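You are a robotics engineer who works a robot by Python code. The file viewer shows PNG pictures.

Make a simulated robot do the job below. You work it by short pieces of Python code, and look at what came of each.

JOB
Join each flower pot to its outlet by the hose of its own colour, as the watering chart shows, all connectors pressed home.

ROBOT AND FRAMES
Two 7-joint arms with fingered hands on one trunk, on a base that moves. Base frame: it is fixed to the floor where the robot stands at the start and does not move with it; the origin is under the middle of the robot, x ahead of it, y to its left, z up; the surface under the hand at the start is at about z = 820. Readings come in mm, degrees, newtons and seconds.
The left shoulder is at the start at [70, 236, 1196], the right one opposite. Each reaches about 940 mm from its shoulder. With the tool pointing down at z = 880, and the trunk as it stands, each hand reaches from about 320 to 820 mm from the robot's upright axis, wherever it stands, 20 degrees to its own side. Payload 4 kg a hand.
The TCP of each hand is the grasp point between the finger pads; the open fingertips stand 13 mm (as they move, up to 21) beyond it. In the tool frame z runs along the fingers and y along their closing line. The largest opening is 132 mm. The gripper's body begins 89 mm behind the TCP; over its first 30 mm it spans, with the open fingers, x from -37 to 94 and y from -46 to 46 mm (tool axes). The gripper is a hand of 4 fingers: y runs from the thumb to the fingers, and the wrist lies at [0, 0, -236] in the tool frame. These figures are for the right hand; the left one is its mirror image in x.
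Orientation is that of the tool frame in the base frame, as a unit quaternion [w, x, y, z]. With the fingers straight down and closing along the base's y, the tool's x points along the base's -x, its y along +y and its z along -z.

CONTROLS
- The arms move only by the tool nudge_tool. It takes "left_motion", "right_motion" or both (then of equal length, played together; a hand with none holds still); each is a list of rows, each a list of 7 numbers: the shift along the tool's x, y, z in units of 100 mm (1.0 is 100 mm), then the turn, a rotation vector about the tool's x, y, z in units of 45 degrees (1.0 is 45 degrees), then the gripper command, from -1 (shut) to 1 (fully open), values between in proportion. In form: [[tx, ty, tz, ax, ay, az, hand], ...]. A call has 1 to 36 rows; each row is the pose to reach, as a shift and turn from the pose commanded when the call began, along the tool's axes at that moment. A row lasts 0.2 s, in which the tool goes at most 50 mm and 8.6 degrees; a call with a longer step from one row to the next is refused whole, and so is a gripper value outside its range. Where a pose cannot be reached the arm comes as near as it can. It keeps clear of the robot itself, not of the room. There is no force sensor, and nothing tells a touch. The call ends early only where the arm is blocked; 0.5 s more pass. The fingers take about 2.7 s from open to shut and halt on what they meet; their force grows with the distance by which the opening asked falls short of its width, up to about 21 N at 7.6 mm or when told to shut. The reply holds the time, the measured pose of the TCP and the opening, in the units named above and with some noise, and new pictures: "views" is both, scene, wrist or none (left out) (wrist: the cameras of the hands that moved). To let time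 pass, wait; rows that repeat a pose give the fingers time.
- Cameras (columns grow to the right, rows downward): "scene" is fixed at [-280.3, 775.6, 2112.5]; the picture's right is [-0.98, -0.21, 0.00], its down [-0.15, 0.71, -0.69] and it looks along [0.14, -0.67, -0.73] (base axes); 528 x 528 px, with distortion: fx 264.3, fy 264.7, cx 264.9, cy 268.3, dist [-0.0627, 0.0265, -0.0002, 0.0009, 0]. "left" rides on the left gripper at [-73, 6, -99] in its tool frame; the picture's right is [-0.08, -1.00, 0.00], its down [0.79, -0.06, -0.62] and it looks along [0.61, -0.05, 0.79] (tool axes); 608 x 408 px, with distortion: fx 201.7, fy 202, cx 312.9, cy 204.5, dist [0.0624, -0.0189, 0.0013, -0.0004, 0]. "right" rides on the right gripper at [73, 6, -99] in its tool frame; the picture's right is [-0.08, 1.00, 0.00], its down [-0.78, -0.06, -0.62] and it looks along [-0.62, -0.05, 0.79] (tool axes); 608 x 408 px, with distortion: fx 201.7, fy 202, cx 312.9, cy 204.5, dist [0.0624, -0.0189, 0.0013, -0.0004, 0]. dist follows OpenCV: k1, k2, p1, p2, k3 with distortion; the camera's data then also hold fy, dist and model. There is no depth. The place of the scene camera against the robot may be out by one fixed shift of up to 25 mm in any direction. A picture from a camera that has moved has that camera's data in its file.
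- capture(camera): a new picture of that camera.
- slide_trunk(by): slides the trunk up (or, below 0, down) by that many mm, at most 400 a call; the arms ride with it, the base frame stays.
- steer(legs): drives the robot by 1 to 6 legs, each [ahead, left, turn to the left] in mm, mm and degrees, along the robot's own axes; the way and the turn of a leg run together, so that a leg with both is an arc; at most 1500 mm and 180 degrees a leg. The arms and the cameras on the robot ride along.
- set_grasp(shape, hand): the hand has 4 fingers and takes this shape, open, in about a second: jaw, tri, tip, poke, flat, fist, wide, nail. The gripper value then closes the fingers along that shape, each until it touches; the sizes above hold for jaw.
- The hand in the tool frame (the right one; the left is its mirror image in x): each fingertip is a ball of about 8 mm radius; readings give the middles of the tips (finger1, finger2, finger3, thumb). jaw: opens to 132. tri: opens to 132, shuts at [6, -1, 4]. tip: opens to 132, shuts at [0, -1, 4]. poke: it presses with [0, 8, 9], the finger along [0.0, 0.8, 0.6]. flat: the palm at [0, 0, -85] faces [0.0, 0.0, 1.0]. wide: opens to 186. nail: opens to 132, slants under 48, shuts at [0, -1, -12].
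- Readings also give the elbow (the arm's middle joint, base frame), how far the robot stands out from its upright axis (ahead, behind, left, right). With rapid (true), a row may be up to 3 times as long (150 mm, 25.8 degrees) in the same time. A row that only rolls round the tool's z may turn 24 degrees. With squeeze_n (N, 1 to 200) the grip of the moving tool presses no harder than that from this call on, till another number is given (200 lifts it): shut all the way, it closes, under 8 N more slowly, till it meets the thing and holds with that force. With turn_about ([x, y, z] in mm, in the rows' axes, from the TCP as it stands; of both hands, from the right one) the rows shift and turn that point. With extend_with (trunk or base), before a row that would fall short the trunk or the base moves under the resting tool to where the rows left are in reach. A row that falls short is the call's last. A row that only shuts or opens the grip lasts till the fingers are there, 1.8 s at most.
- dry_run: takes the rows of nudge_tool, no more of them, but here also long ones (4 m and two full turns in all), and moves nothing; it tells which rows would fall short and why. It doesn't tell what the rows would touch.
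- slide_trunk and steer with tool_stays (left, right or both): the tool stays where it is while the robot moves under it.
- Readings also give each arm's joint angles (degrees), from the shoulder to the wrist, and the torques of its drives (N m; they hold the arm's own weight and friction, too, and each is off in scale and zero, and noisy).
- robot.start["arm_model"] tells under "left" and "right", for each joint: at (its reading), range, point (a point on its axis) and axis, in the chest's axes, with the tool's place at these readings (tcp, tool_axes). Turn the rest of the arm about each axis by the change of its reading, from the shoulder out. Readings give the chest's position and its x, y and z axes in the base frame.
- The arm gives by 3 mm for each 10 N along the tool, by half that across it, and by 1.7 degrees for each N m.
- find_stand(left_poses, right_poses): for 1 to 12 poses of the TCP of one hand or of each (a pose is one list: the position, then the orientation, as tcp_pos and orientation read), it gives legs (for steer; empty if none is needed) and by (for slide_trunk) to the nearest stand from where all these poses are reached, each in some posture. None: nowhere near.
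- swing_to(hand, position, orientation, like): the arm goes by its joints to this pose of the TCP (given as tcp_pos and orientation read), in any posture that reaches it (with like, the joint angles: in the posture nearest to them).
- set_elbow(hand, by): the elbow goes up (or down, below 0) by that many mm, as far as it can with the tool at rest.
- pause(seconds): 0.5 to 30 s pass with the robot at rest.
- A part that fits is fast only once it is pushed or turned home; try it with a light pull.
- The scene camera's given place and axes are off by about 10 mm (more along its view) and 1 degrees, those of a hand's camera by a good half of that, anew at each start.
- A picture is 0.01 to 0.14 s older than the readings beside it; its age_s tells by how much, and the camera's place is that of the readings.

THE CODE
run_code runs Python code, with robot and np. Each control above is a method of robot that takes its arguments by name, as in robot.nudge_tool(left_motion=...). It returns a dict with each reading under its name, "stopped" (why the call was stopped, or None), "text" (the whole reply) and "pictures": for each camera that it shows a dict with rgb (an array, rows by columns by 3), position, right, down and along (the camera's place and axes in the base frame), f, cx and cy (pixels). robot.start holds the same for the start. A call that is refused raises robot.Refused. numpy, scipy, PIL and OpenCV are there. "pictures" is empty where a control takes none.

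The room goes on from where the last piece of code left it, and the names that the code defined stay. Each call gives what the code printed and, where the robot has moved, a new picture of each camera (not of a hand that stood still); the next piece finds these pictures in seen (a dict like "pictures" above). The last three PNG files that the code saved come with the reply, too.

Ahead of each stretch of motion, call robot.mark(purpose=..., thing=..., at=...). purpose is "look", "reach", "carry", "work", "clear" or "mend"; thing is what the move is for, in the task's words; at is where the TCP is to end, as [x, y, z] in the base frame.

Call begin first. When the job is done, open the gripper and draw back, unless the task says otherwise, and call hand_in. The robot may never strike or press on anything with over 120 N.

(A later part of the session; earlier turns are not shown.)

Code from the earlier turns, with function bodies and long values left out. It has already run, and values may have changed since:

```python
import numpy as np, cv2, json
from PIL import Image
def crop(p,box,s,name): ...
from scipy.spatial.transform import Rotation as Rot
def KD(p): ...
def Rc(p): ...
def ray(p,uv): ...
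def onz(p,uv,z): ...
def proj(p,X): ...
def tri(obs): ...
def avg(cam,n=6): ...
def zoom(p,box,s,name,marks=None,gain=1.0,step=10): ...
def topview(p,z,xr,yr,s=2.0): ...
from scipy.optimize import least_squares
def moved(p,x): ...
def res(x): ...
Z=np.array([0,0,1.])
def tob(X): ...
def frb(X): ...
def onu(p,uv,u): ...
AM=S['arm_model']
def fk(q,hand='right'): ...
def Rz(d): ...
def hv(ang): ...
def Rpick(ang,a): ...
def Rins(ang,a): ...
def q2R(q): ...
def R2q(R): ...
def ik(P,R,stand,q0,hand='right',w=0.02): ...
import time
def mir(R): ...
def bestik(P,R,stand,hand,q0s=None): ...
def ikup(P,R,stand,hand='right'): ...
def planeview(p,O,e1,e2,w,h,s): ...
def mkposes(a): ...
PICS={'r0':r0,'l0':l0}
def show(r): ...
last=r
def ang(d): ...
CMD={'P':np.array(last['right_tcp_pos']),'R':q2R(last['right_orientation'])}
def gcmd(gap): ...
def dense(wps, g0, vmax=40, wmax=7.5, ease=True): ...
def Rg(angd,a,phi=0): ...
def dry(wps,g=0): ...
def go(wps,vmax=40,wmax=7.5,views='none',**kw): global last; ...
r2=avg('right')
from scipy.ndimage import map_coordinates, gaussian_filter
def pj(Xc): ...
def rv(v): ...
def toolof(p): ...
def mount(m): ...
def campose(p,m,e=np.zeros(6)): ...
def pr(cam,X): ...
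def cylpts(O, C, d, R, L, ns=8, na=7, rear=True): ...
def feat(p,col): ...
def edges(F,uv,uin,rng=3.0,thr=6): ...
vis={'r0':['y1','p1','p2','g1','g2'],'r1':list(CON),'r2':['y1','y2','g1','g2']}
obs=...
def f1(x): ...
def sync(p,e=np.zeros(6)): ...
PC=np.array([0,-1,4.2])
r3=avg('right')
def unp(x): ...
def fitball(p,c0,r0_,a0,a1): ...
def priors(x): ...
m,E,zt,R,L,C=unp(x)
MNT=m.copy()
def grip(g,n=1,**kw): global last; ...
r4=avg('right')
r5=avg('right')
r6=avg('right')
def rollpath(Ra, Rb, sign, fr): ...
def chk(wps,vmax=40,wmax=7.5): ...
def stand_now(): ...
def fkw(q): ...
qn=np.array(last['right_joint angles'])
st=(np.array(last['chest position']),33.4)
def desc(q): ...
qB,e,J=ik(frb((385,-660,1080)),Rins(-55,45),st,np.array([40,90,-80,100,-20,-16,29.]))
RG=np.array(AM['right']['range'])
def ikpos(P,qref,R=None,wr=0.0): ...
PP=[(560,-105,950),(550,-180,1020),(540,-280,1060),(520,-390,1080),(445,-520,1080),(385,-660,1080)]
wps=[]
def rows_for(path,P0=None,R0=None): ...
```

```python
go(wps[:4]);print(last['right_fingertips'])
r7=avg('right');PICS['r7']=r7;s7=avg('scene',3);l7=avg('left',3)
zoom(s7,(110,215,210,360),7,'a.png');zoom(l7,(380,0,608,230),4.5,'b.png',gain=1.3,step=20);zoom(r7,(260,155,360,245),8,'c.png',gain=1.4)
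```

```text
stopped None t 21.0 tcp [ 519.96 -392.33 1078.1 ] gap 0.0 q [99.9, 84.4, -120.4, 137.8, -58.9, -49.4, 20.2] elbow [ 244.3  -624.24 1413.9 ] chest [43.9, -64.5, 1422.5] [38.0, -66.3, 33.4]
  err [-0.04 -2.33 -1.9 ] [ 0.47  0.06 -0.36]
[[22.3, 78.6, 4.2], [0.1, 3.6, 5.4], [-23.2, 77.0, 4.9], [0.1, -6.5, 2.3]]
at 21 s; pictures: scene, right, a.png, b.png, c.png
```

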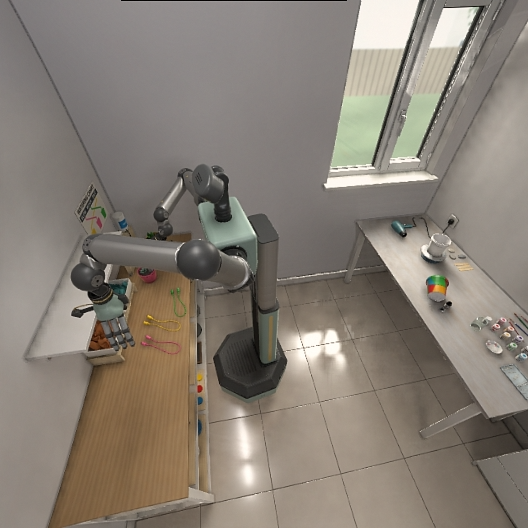

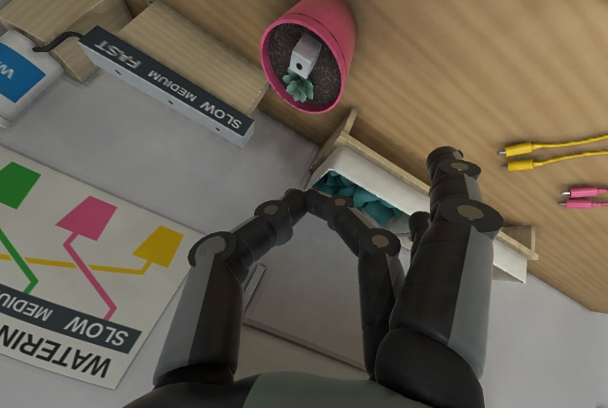

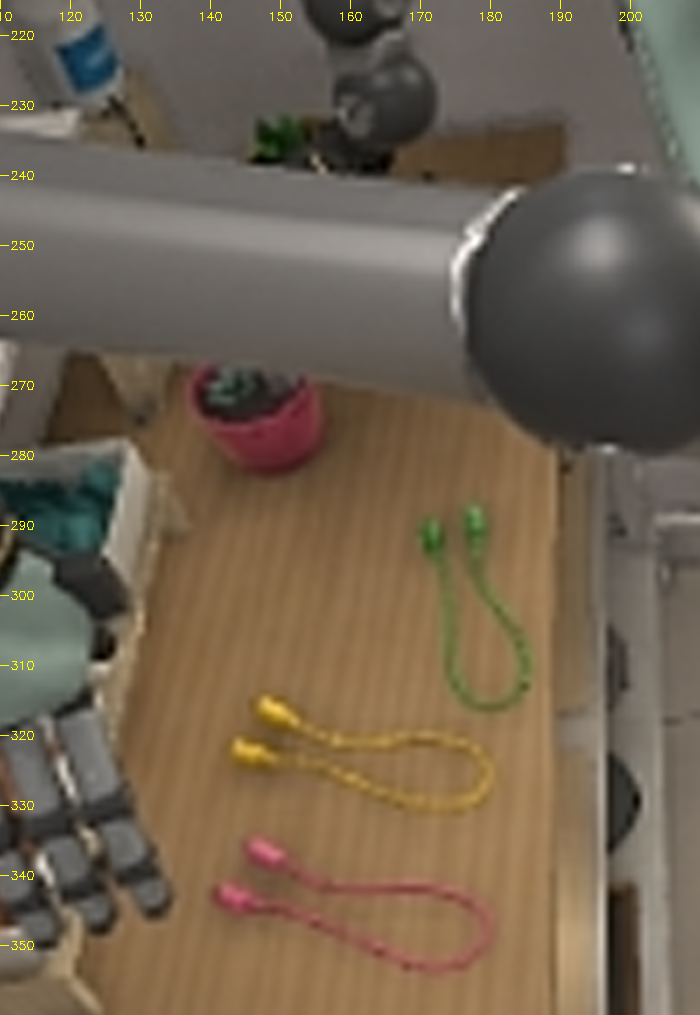

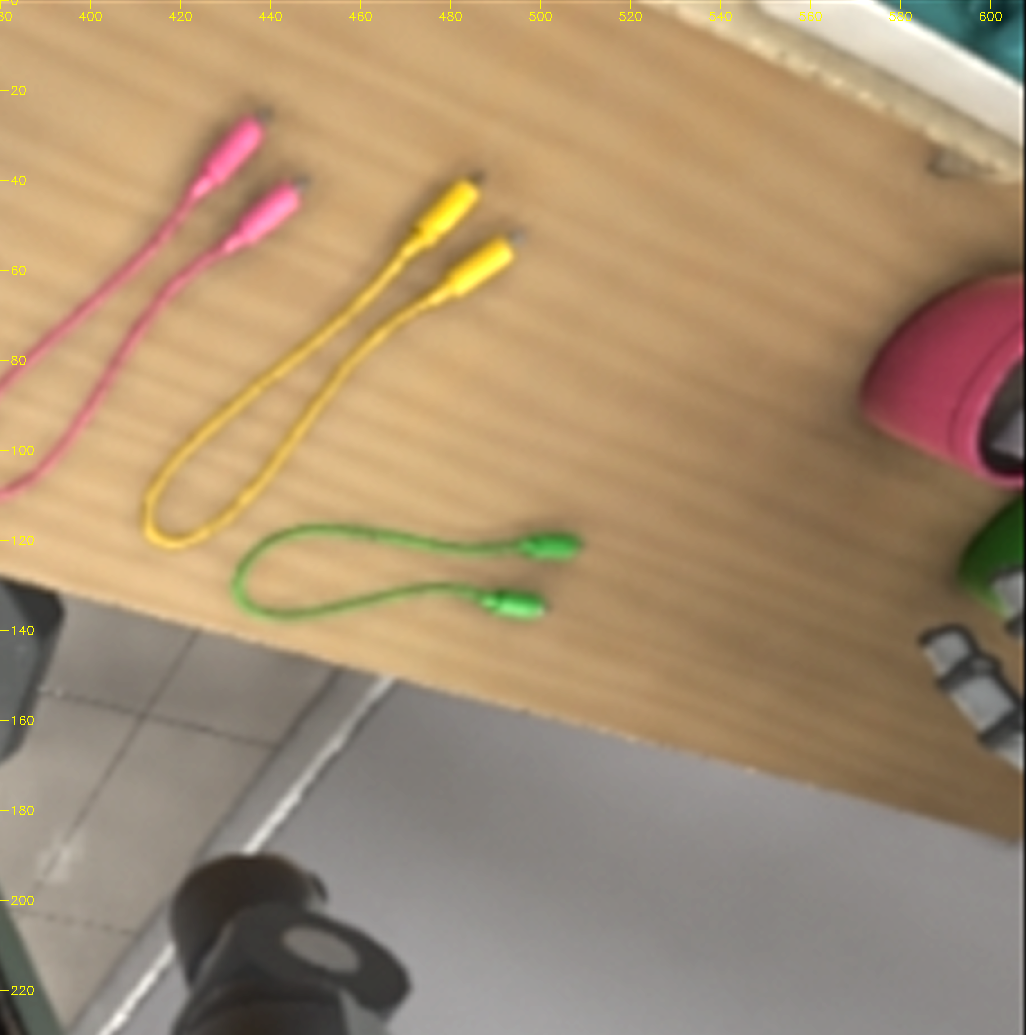

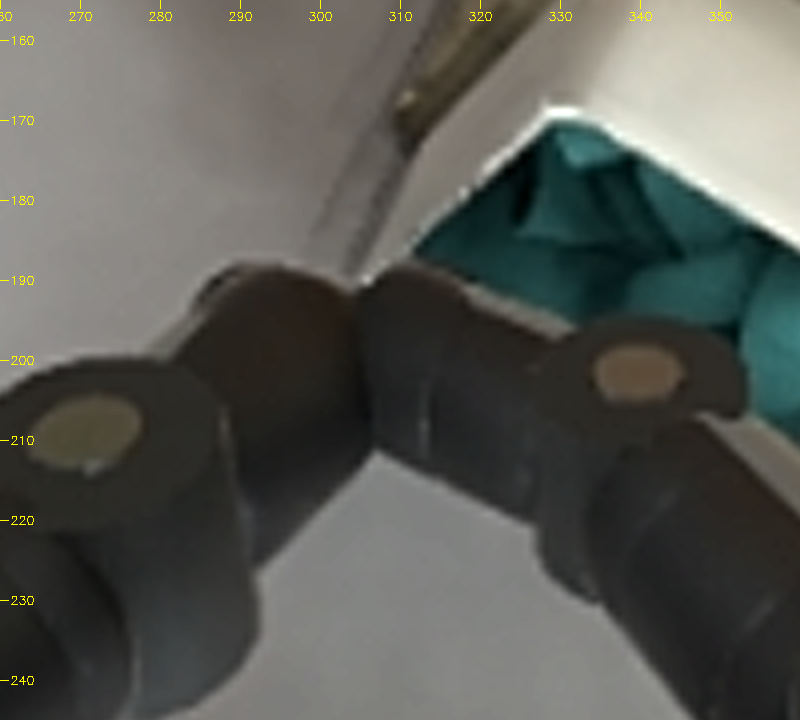

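```python
zoom(r7,(255,0,365,120),8,'a.png',gain=1.4);zoom(r7,(70,20,270,155),5.5,'b.png',gain=1.6,step=20);zoom(r7,(490,130,608,220),9,'c.png',gain=1.2)
```

```text
at 21 s; pictures: a.png, b.png, c.png
```

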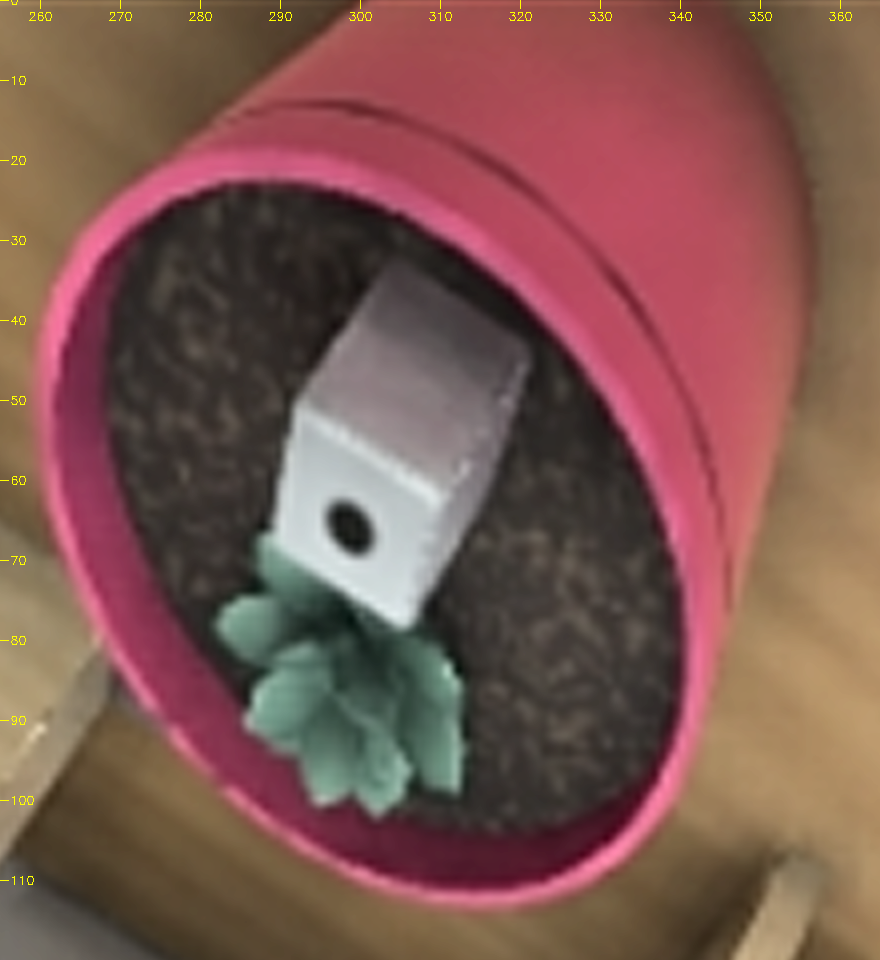

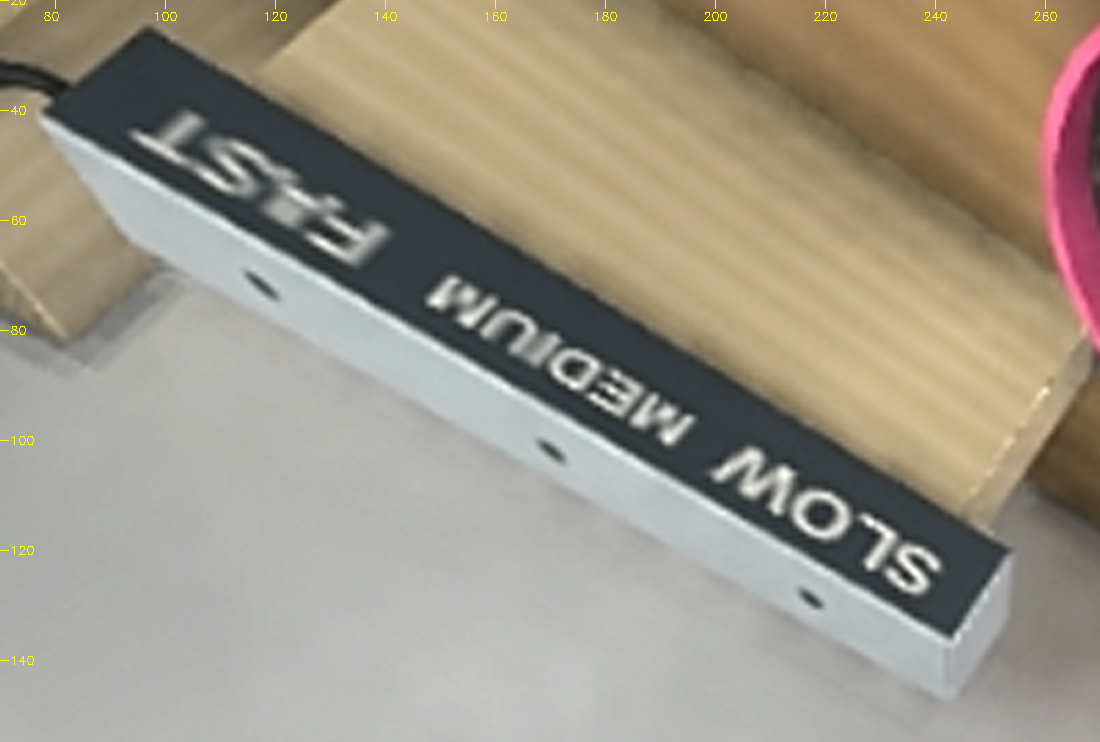

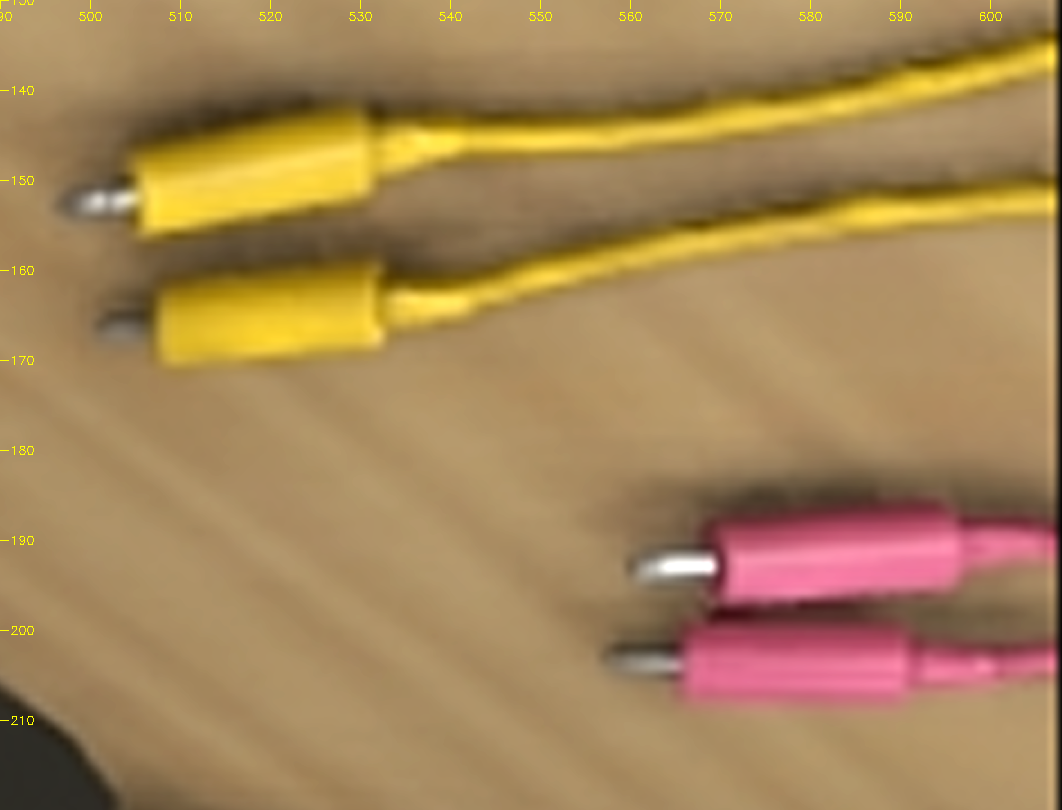

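```python
def darkblob(p,uv,rad):
    G=p['rgb'].astype(float).mean(2);c=np.array(uv,float)
    for it in range(4):
        yy,xx=np.mgrid[int(c[1]-rad-1):int(c[1]+rad+3),int(c[0]-rad-1):int(c[0]+rad+3)]
        rr=np.hypot(xx-c[0],yy-c[1]);g=G[yy,xx];ins=rr<=rad
        bg=np.percentile(g[ins],65);mn=g[ins].min();w=np.clip((bg-g)/(bg-mn)-0.2,0,1)*ins
        c=np.array([(w*xx).sum(),(w*yy).sum()])/w.sum()
    return c
OBS=[]
for v in obs:
    for n,uv in obs[v].items():
        c=darkblob(PICS[v],uv,2.2 if v=='r0' else 3);OBS.append((v,n,c,0.25))
for n,uv,rd in [('pinkS',(298.7,66),5.5),('slow',(217.4,128.8),3.3),('med',(170.3,101.8),3.6),('fast',(117.5,71.8),4.2)]: OBS.append(('r7',n,darkblob(r7,uv,rd),0.25))
print(OBS)
PT={'pinkS':frb([584.6,-456.8,912.7]),'greenS':frb([518.1,-635.8,908.3]),'slow':frb([751.7,-547.3,945]),'med':frb([752,-624,945]),'fast':frb([753,-702,945])}
CN={n:np.r_[C[n],0] for n in C};CN['y2b']=np.array([583,-75,-33,0.]);CN['y1b']=CN['y1'].copy()
COBS=[('r0',n,None) for n in vis['r0']]+[('r1',n,None) for n in vis['r1']]+[('r2','y1',None),('r2','y2',lambda u:u[:,1]<187),('r2','g1',lambda u:u[:,0]>549),('r2','g2',lambda u:u[:,1]<153),('r3','y2',None),('r3','y1',lambda u:u[:,1]<193),
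 ('r6','g1',None),('r6','g2',None),('r6','y1b',lambda u:u[:,1]<192),('r7','y1b',None),('r7','y2b',None),('r7','p1',None),('r7','p2',None)]
BALL=[((0,24,4.8),(342.3,198)),((1,-25.9,3),(268.1,204.3)),((0.2,20,5.7),(337.2,198.4)),((-0.9,-20.9,3.3),(274.25,203.9))]
VE={v:np.zeros(6) for v in ['r0','r1','r2','r3','r6','r7']}
GL={'m':MNT.copy(),'zt':818.4,'R':7.23,'L':25.54,'b':0.}
def conn3(c,zt,R):
    d=hv(c[2])*np.cos(np.radians(c[3]))+Z*np.sin(np.radians(c[3]));return frb([c[0],c[1],zt+R+abs(np.sin(np.radians(c[3])))*12.7*0]),d
def BA(rngs=(3,2,1.5),verbose=True):
    vs=list(VE);pn=list(PT);cn=list(CN)
    def pack(): return np.r_[GL['m'],GL['zt'],GL['R'],GL['L'],GL['b'],np.ravel([VE[v] for v in vs]),np.ravel([PT[n] for n in pn]),np.ravel([CN[n] for n in cn])]
    def unpack(x):
        k=10;E={v:x[k+6*i:k+6*i+6] for i,v in enumerate(vs)};k+=6*len(vs)
        P={n:x[k+3*i:k+3*i+3] for i,n in enumerate(pn)};k+=3*len(pn)
        C={n:x[k+4*i:k+4*i+4] for i,n in enumerate(cn)};return x[:6],x[6],x[7],x[8],x[9],E,P,C
    TO={v:toolof(PICS[v]) for v in vs}
    def cams(m,E):
        t,Rm=mount(m);o={}
        RR=Rot.from_rotvec(np.radians([E[v][3:] for v in vs])).as_matrix()
        for v,Re in zip(vs,RR): R=Re@TO[v][1];o[v]=(TO[v][0]+E[v][:3]+R@t,R@Rm)
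        return o
    x=pack();x00=x.copy()
    for rg in rngs:
        m,zt,R,L,b,E,P,C=unpack(x);cm=cams(m,E);ED=[]
        for v,n,msk in COBS:
            Cc,d=conn3(C[n],zt,R);Pp,I=cylpts(cm[v][0],Cc,d,R,L);uv=pr(cm[v],Pp);e,nn,ok=edges(feat(PICS[v],n[0]),uv,pr(cm[v],I),rg)
            if msk: ok&=msk(uv)
            # express the points in the connector's own frame
            F=np.array([d,np.cross(Z,d),np.cross(d,np.cross(Z,d))]).T;F/=np.linalg.norm(F,axis=0)
            ED.append((v,n,e[ok],nn[ok],((Pp-Cc)@F)[ok]/[L,R,R]))
        def f(x,parts=False):
            m,zt,R,L,b,E,P,C=unpack(x);cm=cams(m,E);mt=mount(m)
            r=[m[:3]/5,m[3:]/0.6,[(zt-820)/4,(R-7.5)/1,(L-26)/2,b/0.2]]+[E[v]/([2,2,1,.15,.15,.3] if v=='r0' else [.6,.6,.6,.15,.15,.15]) for v in vs]
            r+=[(pr(mt,[q[0] for q in BALL])-[q[1] for q in BALL]).ravel()/0.9,[C[n][3]/3 for n in cn],np.ravel([(C[n][:3]-unpack.c0[n][:3])/30 for n in cn]),np.ravel([(P[n]-unpack.p0[n])/50 for n in pn])]
            ro=[(pr(cm[v],P[n])[0]-uv)/sg for v,n,uv,sg in OBS];rc=[];FF={}
            for n in cn:
                Cc,d=conn3(C[n],zt,R);s=np.array([-d[1],d[0],0])/np.hypot(d[0],d[1]);FF[n]=(Cc,np.array([d*L,s*R,np.cross(d,s)*R]))
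            for v,n,e,nn,loc in ED: rc.append((((pr(cm[v],FF[n][0]+loc@FF[n][1])-e)*nn).sum(1)+b)/0.6 if len(e) else np.zeros(0))
            if parts: return ro,rc
            return np.concatenate(r+ro+rc)
        unpack.p0,unpack.c0=unpack(x00)[6:]
        s=least_squares(f,x,loss='soft_l1',f_scale=1.5,max_nfev=15,x_scale='jac');x=s.x
    m,zt,R,L,b,E,P,C=unpack(x);GL.update(m=m,zt=zt,R=R,L=L,b=b);VE.update(E);PT.update(P);CN.update(C)
    cov=np.linalg.inv(s.jac.T@s.jac);sd=unpack(np.sqrt(np.diag(cov)));ro,rc=f(x,True)
    if verbose:
        print('mount',m,sd[0]);print('zt %.2f(%.2f) R %.2f L %.2f(%.2f) b %.2f'%(zt,sd[1],R,L,sd[3],b))
        for v in vs: print(v,E[v])
        for n in pn: print(n,tob(P[n]),sd[6][n])
        for n in cn: print(n,C[n])
        print('pt res',[(o[0],o[1],(q*o[3]).round(2).tolist()) for o,q in zip(OBS,ro) if np.abs(q).max()>1.5])
        print('conn res',[(o[0],o[1],len(q),round(float(np.std(q)*0.6),2)) for o,q in zip(COBS,rc) if len(q)])
def cam_(v): return campose(PICS[v],GL['m'],VE[v])
def tool_(v): P,R=toolof(PICS[v]);return P+VE[v][:3],rv(VE[v][3:])@R
def rayc(cam,uv):
    K=np.array([[201.7,0,312.9],[0,202,204.5],[0,0,1]]);n=cv2.undistortPointsIter(np.array(uv,float).reshape(1,1,2),K,np.array([0.0624,-0.0189,0.0013,-0.0004,0]),None,None,(3,100,1e-9)).ravel()
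    d=cam[1]@np.r_[n,1];return cam[0],d/np.linalg.norm(d)
def onzc(cam,uv,z): o,d=rayc(cam,uv);return o+d*(z-o[2])/d[2]
def initconn(v,rear,front):
    c=cam_(v);A_,B_=onzc(c,rear,GL['zt']+7.2),onzc(c,front,GL['zt']+7.2);M_=tob((A_+B_)/2);return np.array([M_[0],M_[1],ang(B_-A_),0.])
for n,a_,b_ in [('y1b',(531,146.8),(505.3,151.8)),('y2b',(532.5,163.8),(507.7,165.8)),('p1',(596,190.3),(570,192.6)),('p2',(591,204),(566,203.5))]: print(n,initconn('r7',a_,b_),CN[n])
```

```text
[('r0', 'pinkS', array([296.73, 227.53]), 0.25), ('r0', 'greenS', array([231.79, 232.82]), 0.25), ('r0', 'slow', array([298.24, 277.14]), 0.25), ('r0', 'med', array([278.77, 283.01]), 0.25), ('r0', 'fast', array([260.19, 288.69]), 0.25), ('r1', 'pinkS', array([153.4 , 162.94]), 0.25), ('r1', 'greenS', array([ 41.  , 121.56]), 0.25), ('r1', 'slow', array([131.97, 226.27]), 0.25), ('r1', 'med', array([ 98.45, 223.94]), 0.25), ('r1', 'fast', array([ 64.81, 221.86]), 0.25), ('r7', 'pinkS', array([298.73,  65.95]), 0.25), ('r7', 'slow', array([217.39, 128.86]), 0.25), ('r7', 'med', array([170.16, 101.94]), 0.25), ('r7', 'fast', array([117.56,  71.88]), 0.25)]
y1b [ 575.5  -123.25  -18.85    0.  ] [ 555.89 -114.26  -43.8     0.  ]
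y2b [591.47 -89.32 -27.96   0.  ] [583. -75. -33.   0.]
p1 [568.53  13.68 -14.27   0.  ] [563.82   4.15 -25.55   0.  ]
p2 [587.18  46.94 -28.36   0.  ] [582.4   38.37 -27.34   0.  ]
at 21 s; pictures: none, as the robot has not moved
```

```python
def conn3(c,zt,R):
    sp=np.sin(np.radians(c[3]));d=hv(c[2])*np.cos(np.radians(c[3]))+Z*sp;return frb([c[0],c[1],zt+R+(np.sqrt(sp*sp+1e-4)-0.01)*12.7]),d
CN['y1b']=np.array([575.5,-123.2,-19,0.]);CN['y2b']=np.array([591.5,-89.3,-28,0.]);CN['y1c']=CN['y1'].copy()
COBS=[(v,'y1c' if (v,n)==('r6','y1b') else n,k) for v,n,k in COBS]
# seed the far views with point marks of the connector middles
keep=list(COBS);COBS=[o for o in keep if o[0] not in('r6','r7')]
t0=time.time();BA((2,),False)
for n,a_,b_ in [('y1b',(531,146.8),(505.3,151.8)),('y2b',(532.5,163.8),(507.7,165.8)),('p1',(596,190.3),(570,192.6)),('p2',(591,204),(566,203.5))]:
    c=initconn('r7',a_,b_);print(n,c,CN[n])
    if n[0]=='y': CN[n]=c
COBS=keep;BA((5,4,3,2,1.5));print(time.time()-t0)
def marks(v): return np.vstack([pr(cam_(v),cylpts(cam_(v)[0],*conn3(CN[n],GL['zt'],GL['R']),GL['R'],GL['L'])[0]) for w,n,k in COBS if w==v])
zoom(r7,(490,130,608,220),9,'a.png',marks=marks('r7'));zoom(r6,(520,130,608,215),9,'b.png',marks=marks('r6'));zoom(r2,(495,115,595,200),9,'c.png',marks=marks('r2'))
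```

```text
y1b [ 571.24 -127.68  -19.67    0.  ] [ 575.5 -123.2  -19.     0. ]
y2b [587.14 -94.24 -28.83   0.  ] [591.5 -89.3 -28.   -0. ]
p1 [565.04   8.37 -15.33   0.  ] [563.51   4.22 -25.87   1.69]
p2 [583.58  41.08 -29.44   0.  ] [581.96  38.59 -27.35   0.81]
mount [ 6.76  5.95 -1.42  0.64 -0.33 -0.08] [0.88 0.5  1.05 0.14 0.15 0.19]
zt 821.17(1.27) R 7.23 L 25.49(0.23) b -0.09
r0 [ 1.01  0.02  0.03 -0.07 -0.06  0.09]
r1 [-0.21  0.34  0.42  0.02 -0.06  0.1 ]
r2 [-0.75 -0.3   0.13 -0.03  0.02 -0.08]
r3 [ 0.08  0.22 -0.27  0.02 -0.01 -0.04]
r6 [ 0.36 -0.46  0.3  -0.1  -0.06  0.08]
r7 [ 0.31  0.16 -0.76  0.05 -0.01 -0.17]
pinkS [ 578.83 -451.01  924.43] [1.45 0.86 1.36]
greenS [ 512.61 -626.44  922.97] [3.12 2.72 2.93]
slow [ 744.1  -539.87  959.01] [2.43 1.41 1.69]
med [ 743.28 -614.46  959.47] [3.06 1.67 1.88]
fast [ 744.34 -690.1   958.92] [3.83 2.14 2.15]
y1 [ 555.94 -114.1   -42.93    6.01]
y2 [581.33 -83.99 -37.34  -0.4 ]
p1 [561.74   4.05 -23.27   3.58]
p2 [580.42  38.29 -26.77   0.4 ]
g1 [ 412.07 -308.03  -82.15    9.35]
g2 [ 450.89 -301.09  -77.58   -0.44]
y2b [586.43 -94.49 -22.99  -0.74]
y1b [ 570.15 -129.19  -21.75    2.2 ]
y1c [ 554.54 -114.34  -44.68    1.17]
pt res []
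conn res [('r0', 'y1', 25, 0.22), ('r0', 'p1', 27, 0.21), ('r0', 'p2', 27, 0.22), ('r0', 'g1', 27, 0.15), ('r0', 'g2', 27, 0.16), ('r1', 'y1', 27, 0.16), ('r1', 'y2', 26, 0.25), ('r1', 'p1', 27, 0.22), ('r1', 'p2', 27, 0.18), ('r1', 'g1', 27, 0.15), ('r1', 'g2', 27, 0.17), ('r2', 'y1', 27, 0.18), ('r2', 'y2', 13, 0.2), ('r2', 'g1', 21, 0.36), ('r2', 'g2', 21, 0.33), ('r3', 'y2', 27, 0.16), ('r3', 'y1', 11, 0.31), ('r6', 'g1', 22, 0.27), ('r6', 'g2', 24, 0.24), ('r6', 'y1c', 11, 0.28), ('r7', 'y1b', 27, 0.12), ('r7', 'y2b', 26, 0.22), ('r7', 'p1', 27, 0.28), ('r7', 'p2', 27, 0.12)]
35.79858112335205
at 21 s; pictures: a.png, b.png, c.png
```

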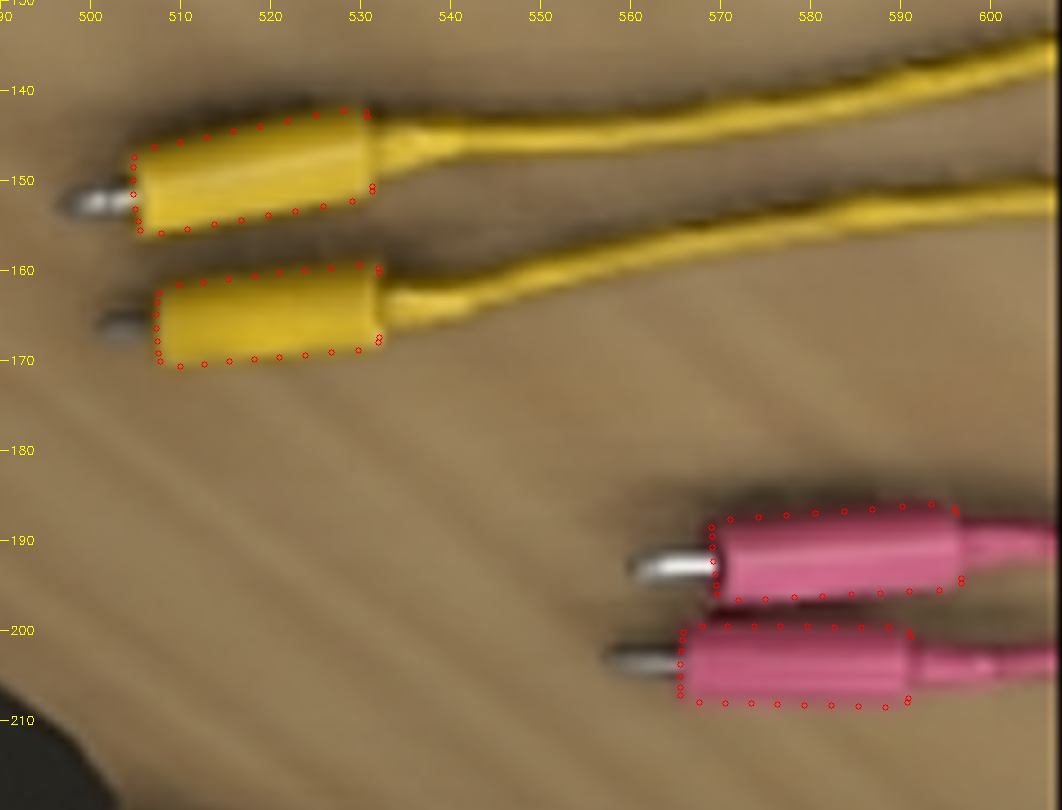

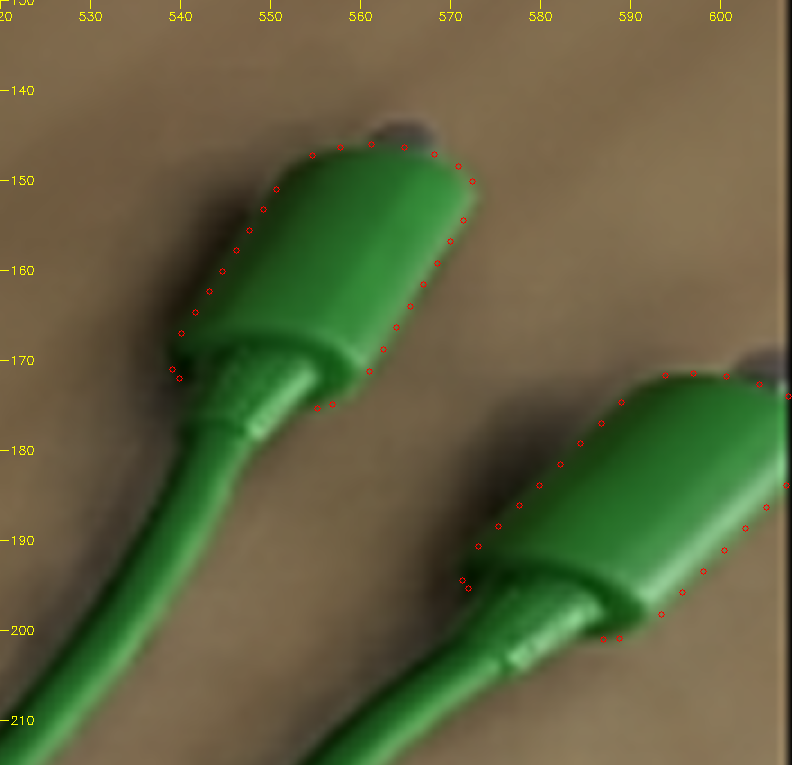

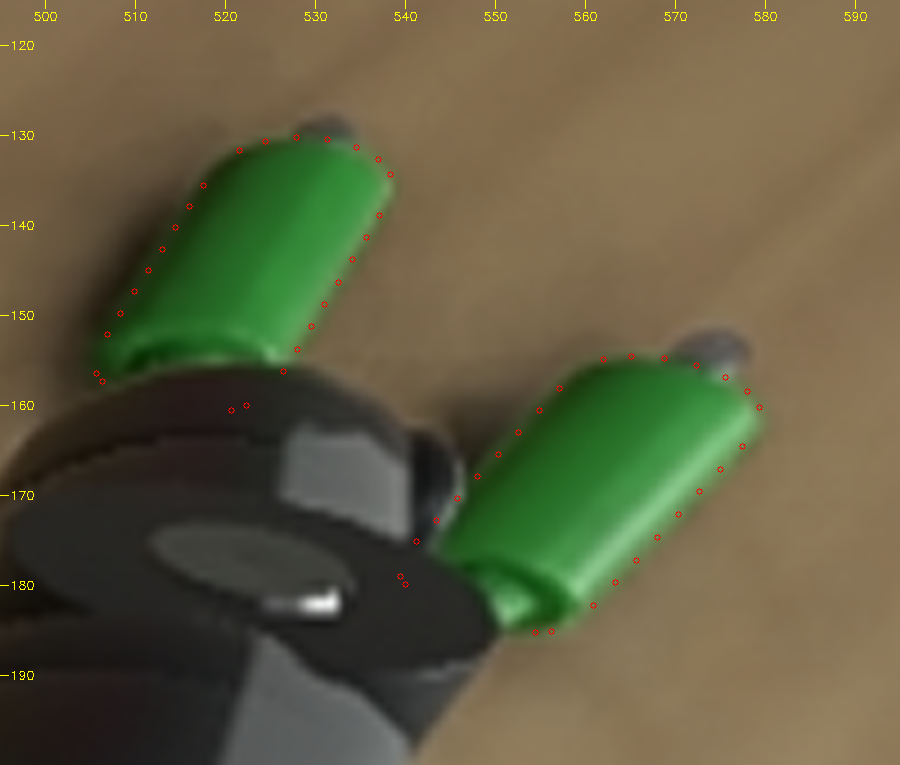

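```python
def multi(ps,box,s,name,gain=1.5,cols=3):
    ims=[]
    for p in ps: zoom(p,box,s,'_t.png',gain=gain);ims.append(np.array(Image.open('_t.png')))
    import os;os.remove('_t.png')
    while len(ims)%cols: ims.append(ims[0]*0)
    Image.fromarray(np.vstack([np.hstack(ims[i:i+cols]) for i in range(0,len(ims),cols)])).save(name)
multi([r3,r4,r5],(335,160,390,250),8,'a.png',gain=1.8)
multi([r3,r4,r5],(235,175,300,260),7,'b.png',gain=2.4)
for v in ['r3','r4','r5','r6']:
    P,R=toolof(PICS[v]);print(v,tob(P),tob(np.degrees(Rot.from_matrix(R@toolof(r3)[1].T).as_rotvec())))
def fitheld(p,C0,d0,rngs=(4,2.5,1.5),mask=None,col='y',prior=None,show_=None):
    # connector pose in the tool frame
    mt=mount(GL['m']);F=feat(p,col);R,L=GL['R'],GL['L']
    def un(x): return x[:3],np.array([np.cos(np.radians(x[3]))*np.cos(np.radians(x[4])),np.sin(np.radians(x[4])),np.sin(np.radians(x[3]))*np.cos(np.radians(x[4]))])
    x=np.r_[C0,d0].astype(float);x0=x.copy();G=p['rgb'].astype(float).max(2)
    for rg in rngs:
        Pp,I=cylpts(mt[0],*un(x),R,L,ns=16,na=13);uv=pr(mt,Pp);e,nn,ok=edges(F,uv,pr(mt,I),rg)
        out=map_coordinates(G,[(uv+nn*1.5)[:,1],(uv+nn*1.5)[:,0]],order=1);ok&=out>(mask or 55)
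        def f(x):
            Pp,I=cylpts(mt[0],*un(x),R,L,ns=16,na=13);return np.r_[(((pr(mt,Pp)-e)*nn).sum(1)+GL['b'])[ok]/0.25,(x-x0)/(prior if prior is not None else [20,20,20,20,20])]
        s=least_squares(f,x,loss='soft_l1');x=s.x
    sd=np.sqrt(np.diag(np.linalg.inv(s.jac.T@s.jac)))
    if show_:
        c=pr(mt,x[:3])[0].astype(int);zoom(p,(c[0]-35,c[1]-45,c[0]+35,c[1]+45),10,show_,marks=pr(mt,cylpts(mt[0],*un(x),R,L,ns=16,na=13)[0])[ok],gain=1.3)
    return x,sd,int(ok.sum()),un(x)
for v in ['r3','r4','r5','r6']:
    x_,sd_,n_,_=fitheld(PICS[v],[-3.5,-1.5,8],[45,0]);print(v,x_,sd_,n_,'h',(x_[0]-(x_[2]-4.2))*.707,'s',(x_[0]+x_[2]-4.2)*.707)
```

```text
r3 [578.6  -81.59 836.91] [0. 0. 0.]
r4 [577.72 -81.83 836.73] [ 0.17 -0.84 -0.02]
r5 [577.66 -79.42 834.76] [ 0.27 -0.66  0.11]
r6 [567.67 -75.6  891.97] [0.1  0.08 0.11]
r3 [-4.41 -0.52  9.91 49.58 -0.28] [0.37 0.07 0.53 1.72 0.31] 49 h -7.151543590231073 s 0.9187883262226354
r4 [-4.06 -0.52 10.48 46.85  0.11] [0.41 0.07 0.57 1.86 0.36] 49 h -7.313863312083194 s 1.5721295391829369
r5 [-3.91 -2.46 10.15 46.55 -0.47] [0.64 0.12 0.91 2.25 0.44] 28 h -6.976579401992513 s 1.443530387222724
r6 [-4.04 -1.61  9.53 45.42 -2.49] [0.62 0.11 0.85 1.87 0.37] 28 h -6.625456215477742 s 0.9180501793266003
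at 21 s; pictures: a.png, b.png
```

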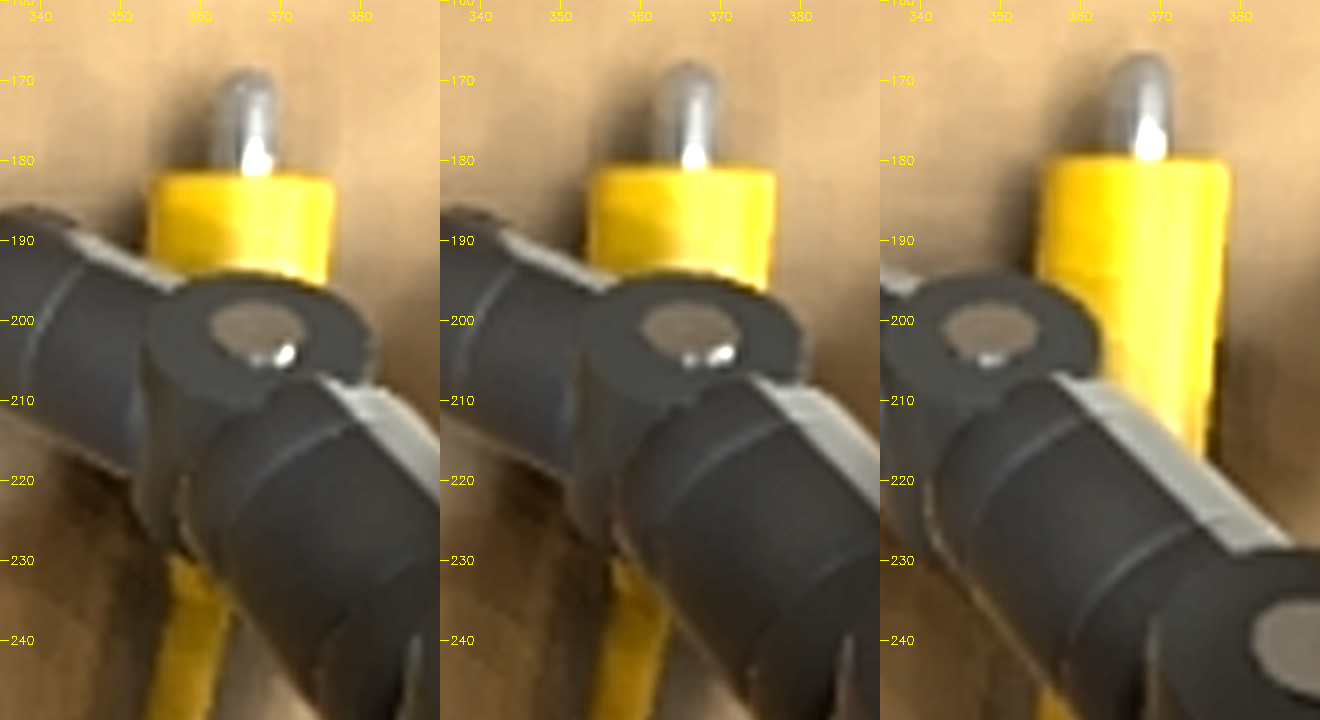

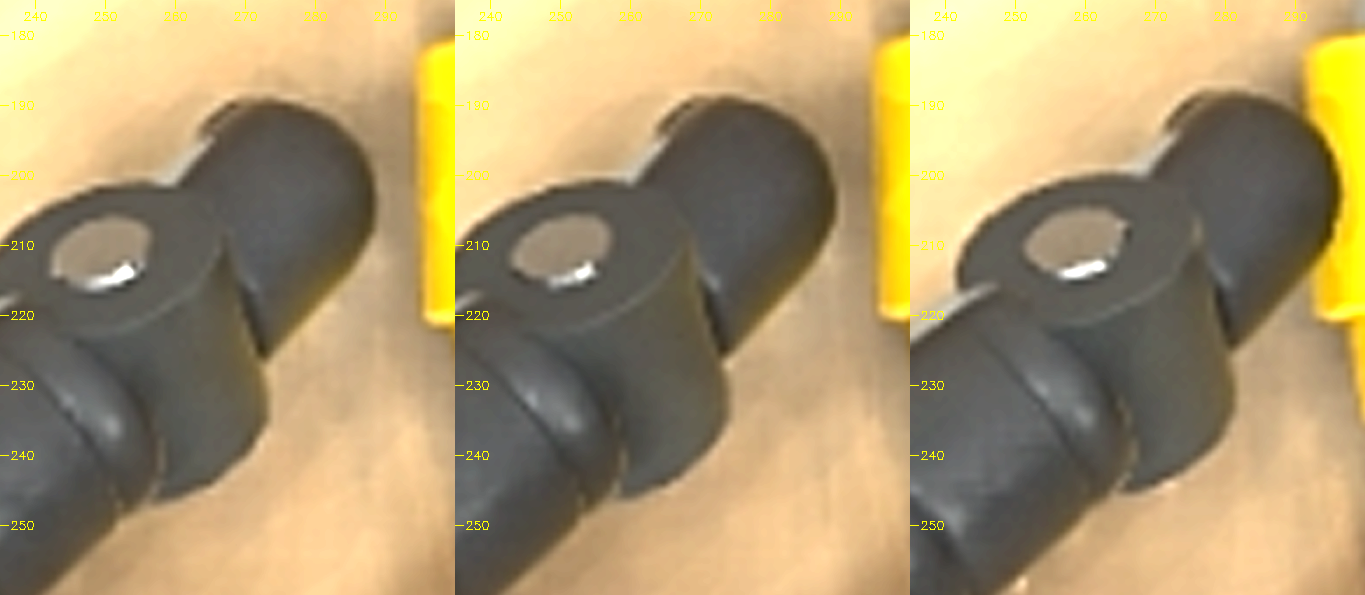

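```python
robot.mark(purpose='mend',thing='yellow hose connector',at=frb((586,-94,832)).tolist())
last=robot.set_grasp(shape='nail',hand='right');print(last['right_fingertips'],last['right_finger_gap'])
grip(gcmd(25),squeeze_n=8)
n1=avg('right');zoom(n1,(230,150,400,280),7,'a.png',gain=1.8)
```

```text
[[23.3, 100.9, -10.4], [-0.2, 67.0, 8.6], [-23.1, 100.3, -11.7], [-0.4, -70.0, 6.0]] 132.2
stopped None t 25.7 tcp [ 520.47 -391.14 1078.6 ] gap 25.2 q [99.8, 83.8, -120.4, 137.9, -59.4, -49.6, 20.9] elbow [ 245.63 -623.94 1421.3 ] chest [43.9, -64.6, 1422.5] [38.0, -66.3, 33.4]
[[22.8, 97.8, -8.3], [0.3, 19.6, -11.3], [-22.6, 101.1, -11.4], [-0.3, -22.9, -12.7]]
at 26 s; pictures: scene, right, a.png
```

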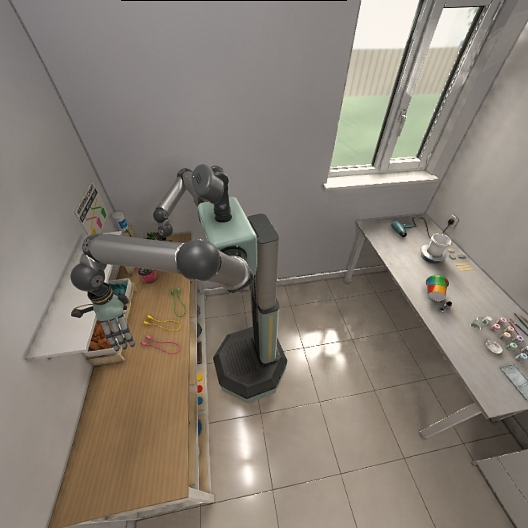

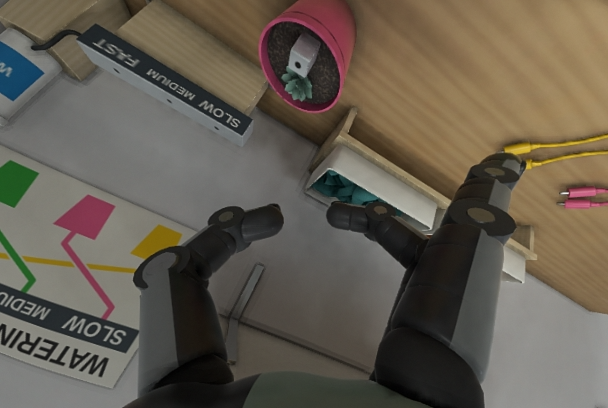

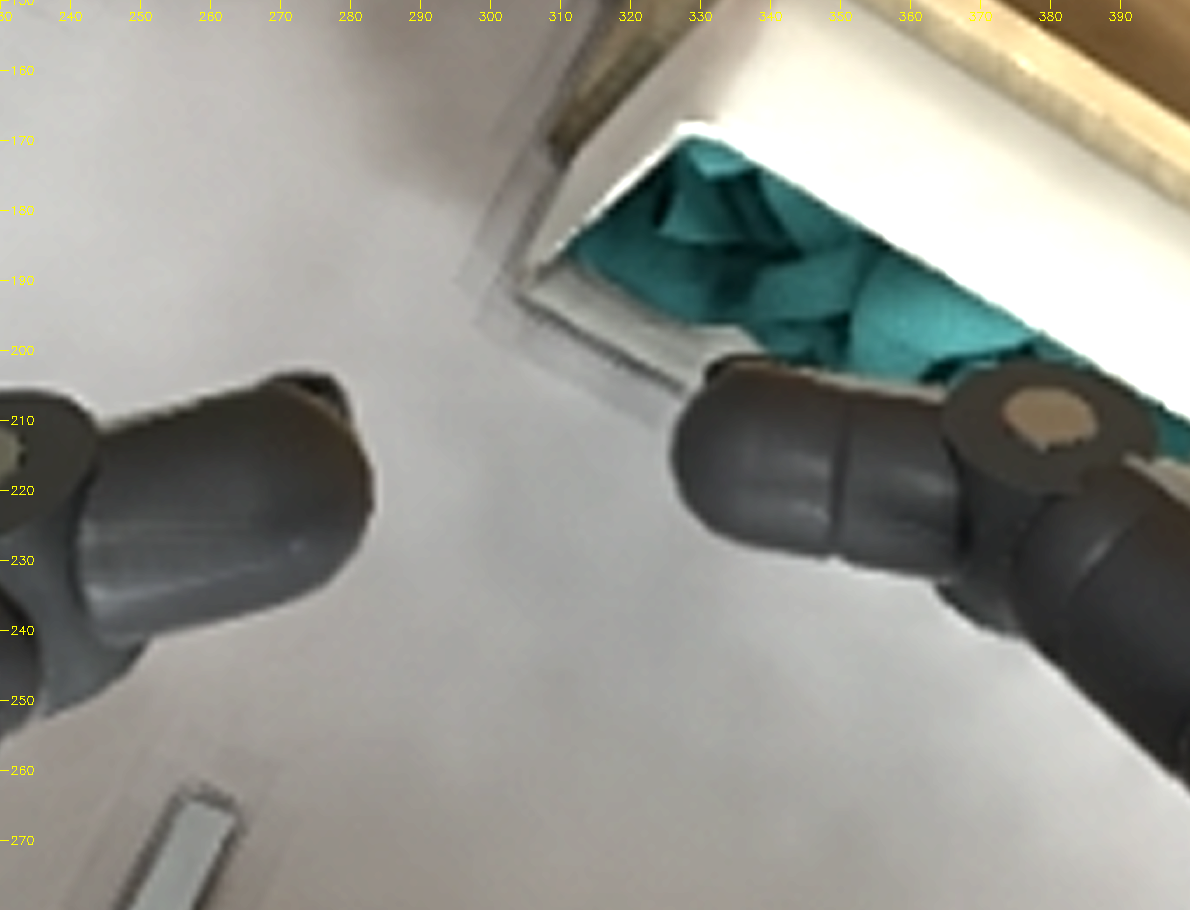

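```python
last=robot.set_grasp(shape='tip',hand='right');CMD['g']=1.0
sync(n1)
def plan(vias,Pt,Rt,qseed,fr=None,g=None,pr_=True):
    qn=np.array(last['right_joint angles']);st=(np.array(last['chest position']),last['robot x, y, heading'][2])
    qB,e,J=ik(Pt,Rt,st,np.array(qseed,float),w=0.02)
    pts_=[CMD['P']]+[frb(p) for p in vias]+[Pt];c=np.cumsum([0]+[np.linalg.norm(b-a) for a,b in zip(pts_,pts_[1:])]);fr=c[1:-1]/c[-1] if fr is None else fr
    g0=CMD['g'];g=g0 if g is None else g;w=[]
    for p_,f in zip(vias,fr):
        q=ikpos(frb(p_),qn+(qB-qn)*f);w.append((frb(p_),fkw(q)[1],g0+(g-g0)*f))
        if pr_: print(desc(q))
    if pr_: print(desc(qB),'err',round(e,1))
    return w+[(Pt,Rt,g)]
def pickpose(c,back=2.5,side=0,a=45,phi=0.7,z=834.6):
    R=Rg(c[2],a,phi);P=frb([c[0],c[1],0])-hv(c[2])*back-hv(c[2]+90)*side-R@PC;P[2]=z;return P,R
Pt,Rt=pickpose(CN['y1b'],side=20)
wps=plan([(535,-290,1030),(540,-190,950)],Pt+Z*45,Rt,[64,-12,-132,50,-76,-33,-56],g=gcmd(60))
chk(wps);
```

```text
[  92.   57. -120.  130.  -65.  -51.   -3.] tcp [ 535. -290. 1030.] z az -8 el -56 pin az -69 el -36 elbow [ 380. -532. 1416.]
[  84.   28. -124.  113.  -70.  -53.  -30.] tcp [ 540. -190.  950.] z az -12 el -55 pin az -39 el -15 elbow [ 456. -378. 1369.]
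[  73.    5. -130.   87.  -77.  -53.  -48.] tcp [ 556. -147.  878.] z az -23 el -45 pin az -22 el -0 elbow [ 445. -249. 1302.] err 0.0
18 rows: every row is in reach
at 27 s; pictures: scene, right
```

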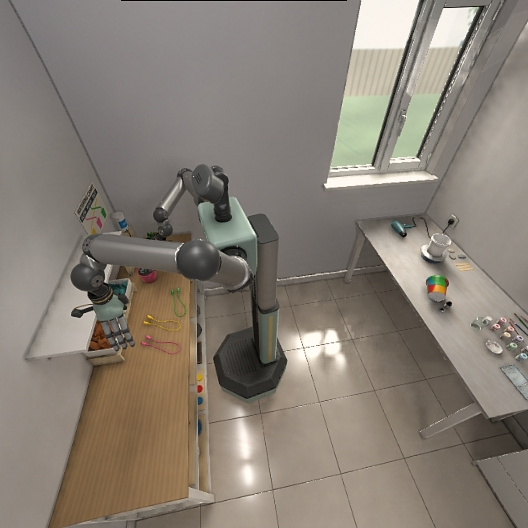

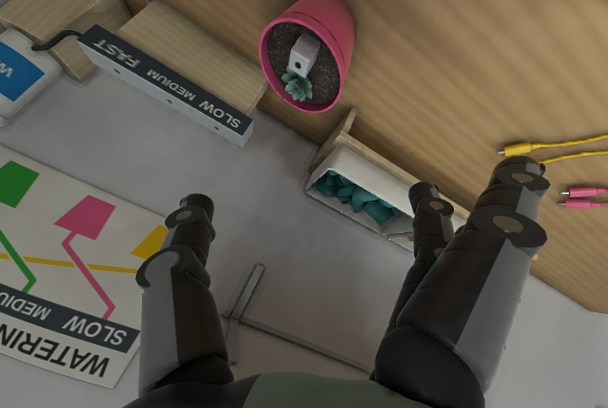

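```python
go(wps);print(last['right_fingertips'])
def newview(v,n=5):
    PICS[v]=avg('right',n);VE[v]=np.zeros(6);return PICS[v]
r8=newview('r8')
def fitlying(v,c0,col,rngs=(5,3,1.5),free=False,show_=None):
    cam=cam_(v);p=PICS[v];F=feat(p,col);R,L=GL['R'],GL['L'];G=p['rgb'].astype(float).max(2)
    def un(x): C_,d=conn3(x[:4],GL['zt']+x[4],R);return C_,d
    x=np.r_[c0[:4],0.];x0=x.copy()
    for rg in rngs:
        Pp,I=cylpts(cam[0],*un(x),R,L,ns=12,na=11);uv=pr(cam,Pp);e,nn,ok=edges(F,uv,pr(cam,I),rg)
        ok&=map_coordinates(G,[(uv+nn*1.5)[:,1],(uv+nn*1.5)[:,0]],order=1)>55
        def f(x):
            Pp,I=cylpts(cam[0],*un(x),R,L,ns=12,na=11);return np.r_[(((pr(cam,Pp)-e)*nn).sum(1)+GL['b'])[ok]/0.25,(x[:3]-x0[:3])/30,x[3]/6,x[4]/(10 if free else 0.3)]
        s=least_squares(f,x,loss='soft_l1');x=s.x
    if show_:
        c=pr(cam,un(x)[0])[0].astype(int);zoom(p,(c[0]-60,c[1]-45,c[0]+60,c[1]+45),8,show_,marks=pr(cam,cylpts(cam[0],*un(x),R,L,ns=12,na=11)[0])[ok],gain=1.3)
    return x,int(ok.sum()),round(float(np.std(s.fun[:-5])*0.25),2)
print(fitlying('r8',CN['y1b'],'y',show_='a.png'),fitlying('r8',CN['y2b'],'y'))
```

```text
stopped None t 31.5 tcp [ 557.15 -147.47  878.5 ] gap 60.4 q [75.3, 2.6, -135.4, 87.7, -74.8, -49.9, -45.1] elbow [ 446.12 -230.07 1318.7 ] chest [43.0, -63.3, 1428.3] [38.0, -66.3, 33.4]
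  err [-0.15 -0.84 -1.1 ] [-0.03  0.38 -0.15]
[[24.0, 101.9, -11.6], [0.3, 38.0, 4.9], [-23.2, 102.1, -10.9], [0.4, -39.6, 2.9]]
(array([ 568.22, -130.92,  -29.47,    6.69,   -0.36]), 39, 0.16) (array([585.69, -93.68, -17.68,   3.56,  -0.  ]), 5, 0.12)
at 32 s; pictures: scene, right, a.png
```

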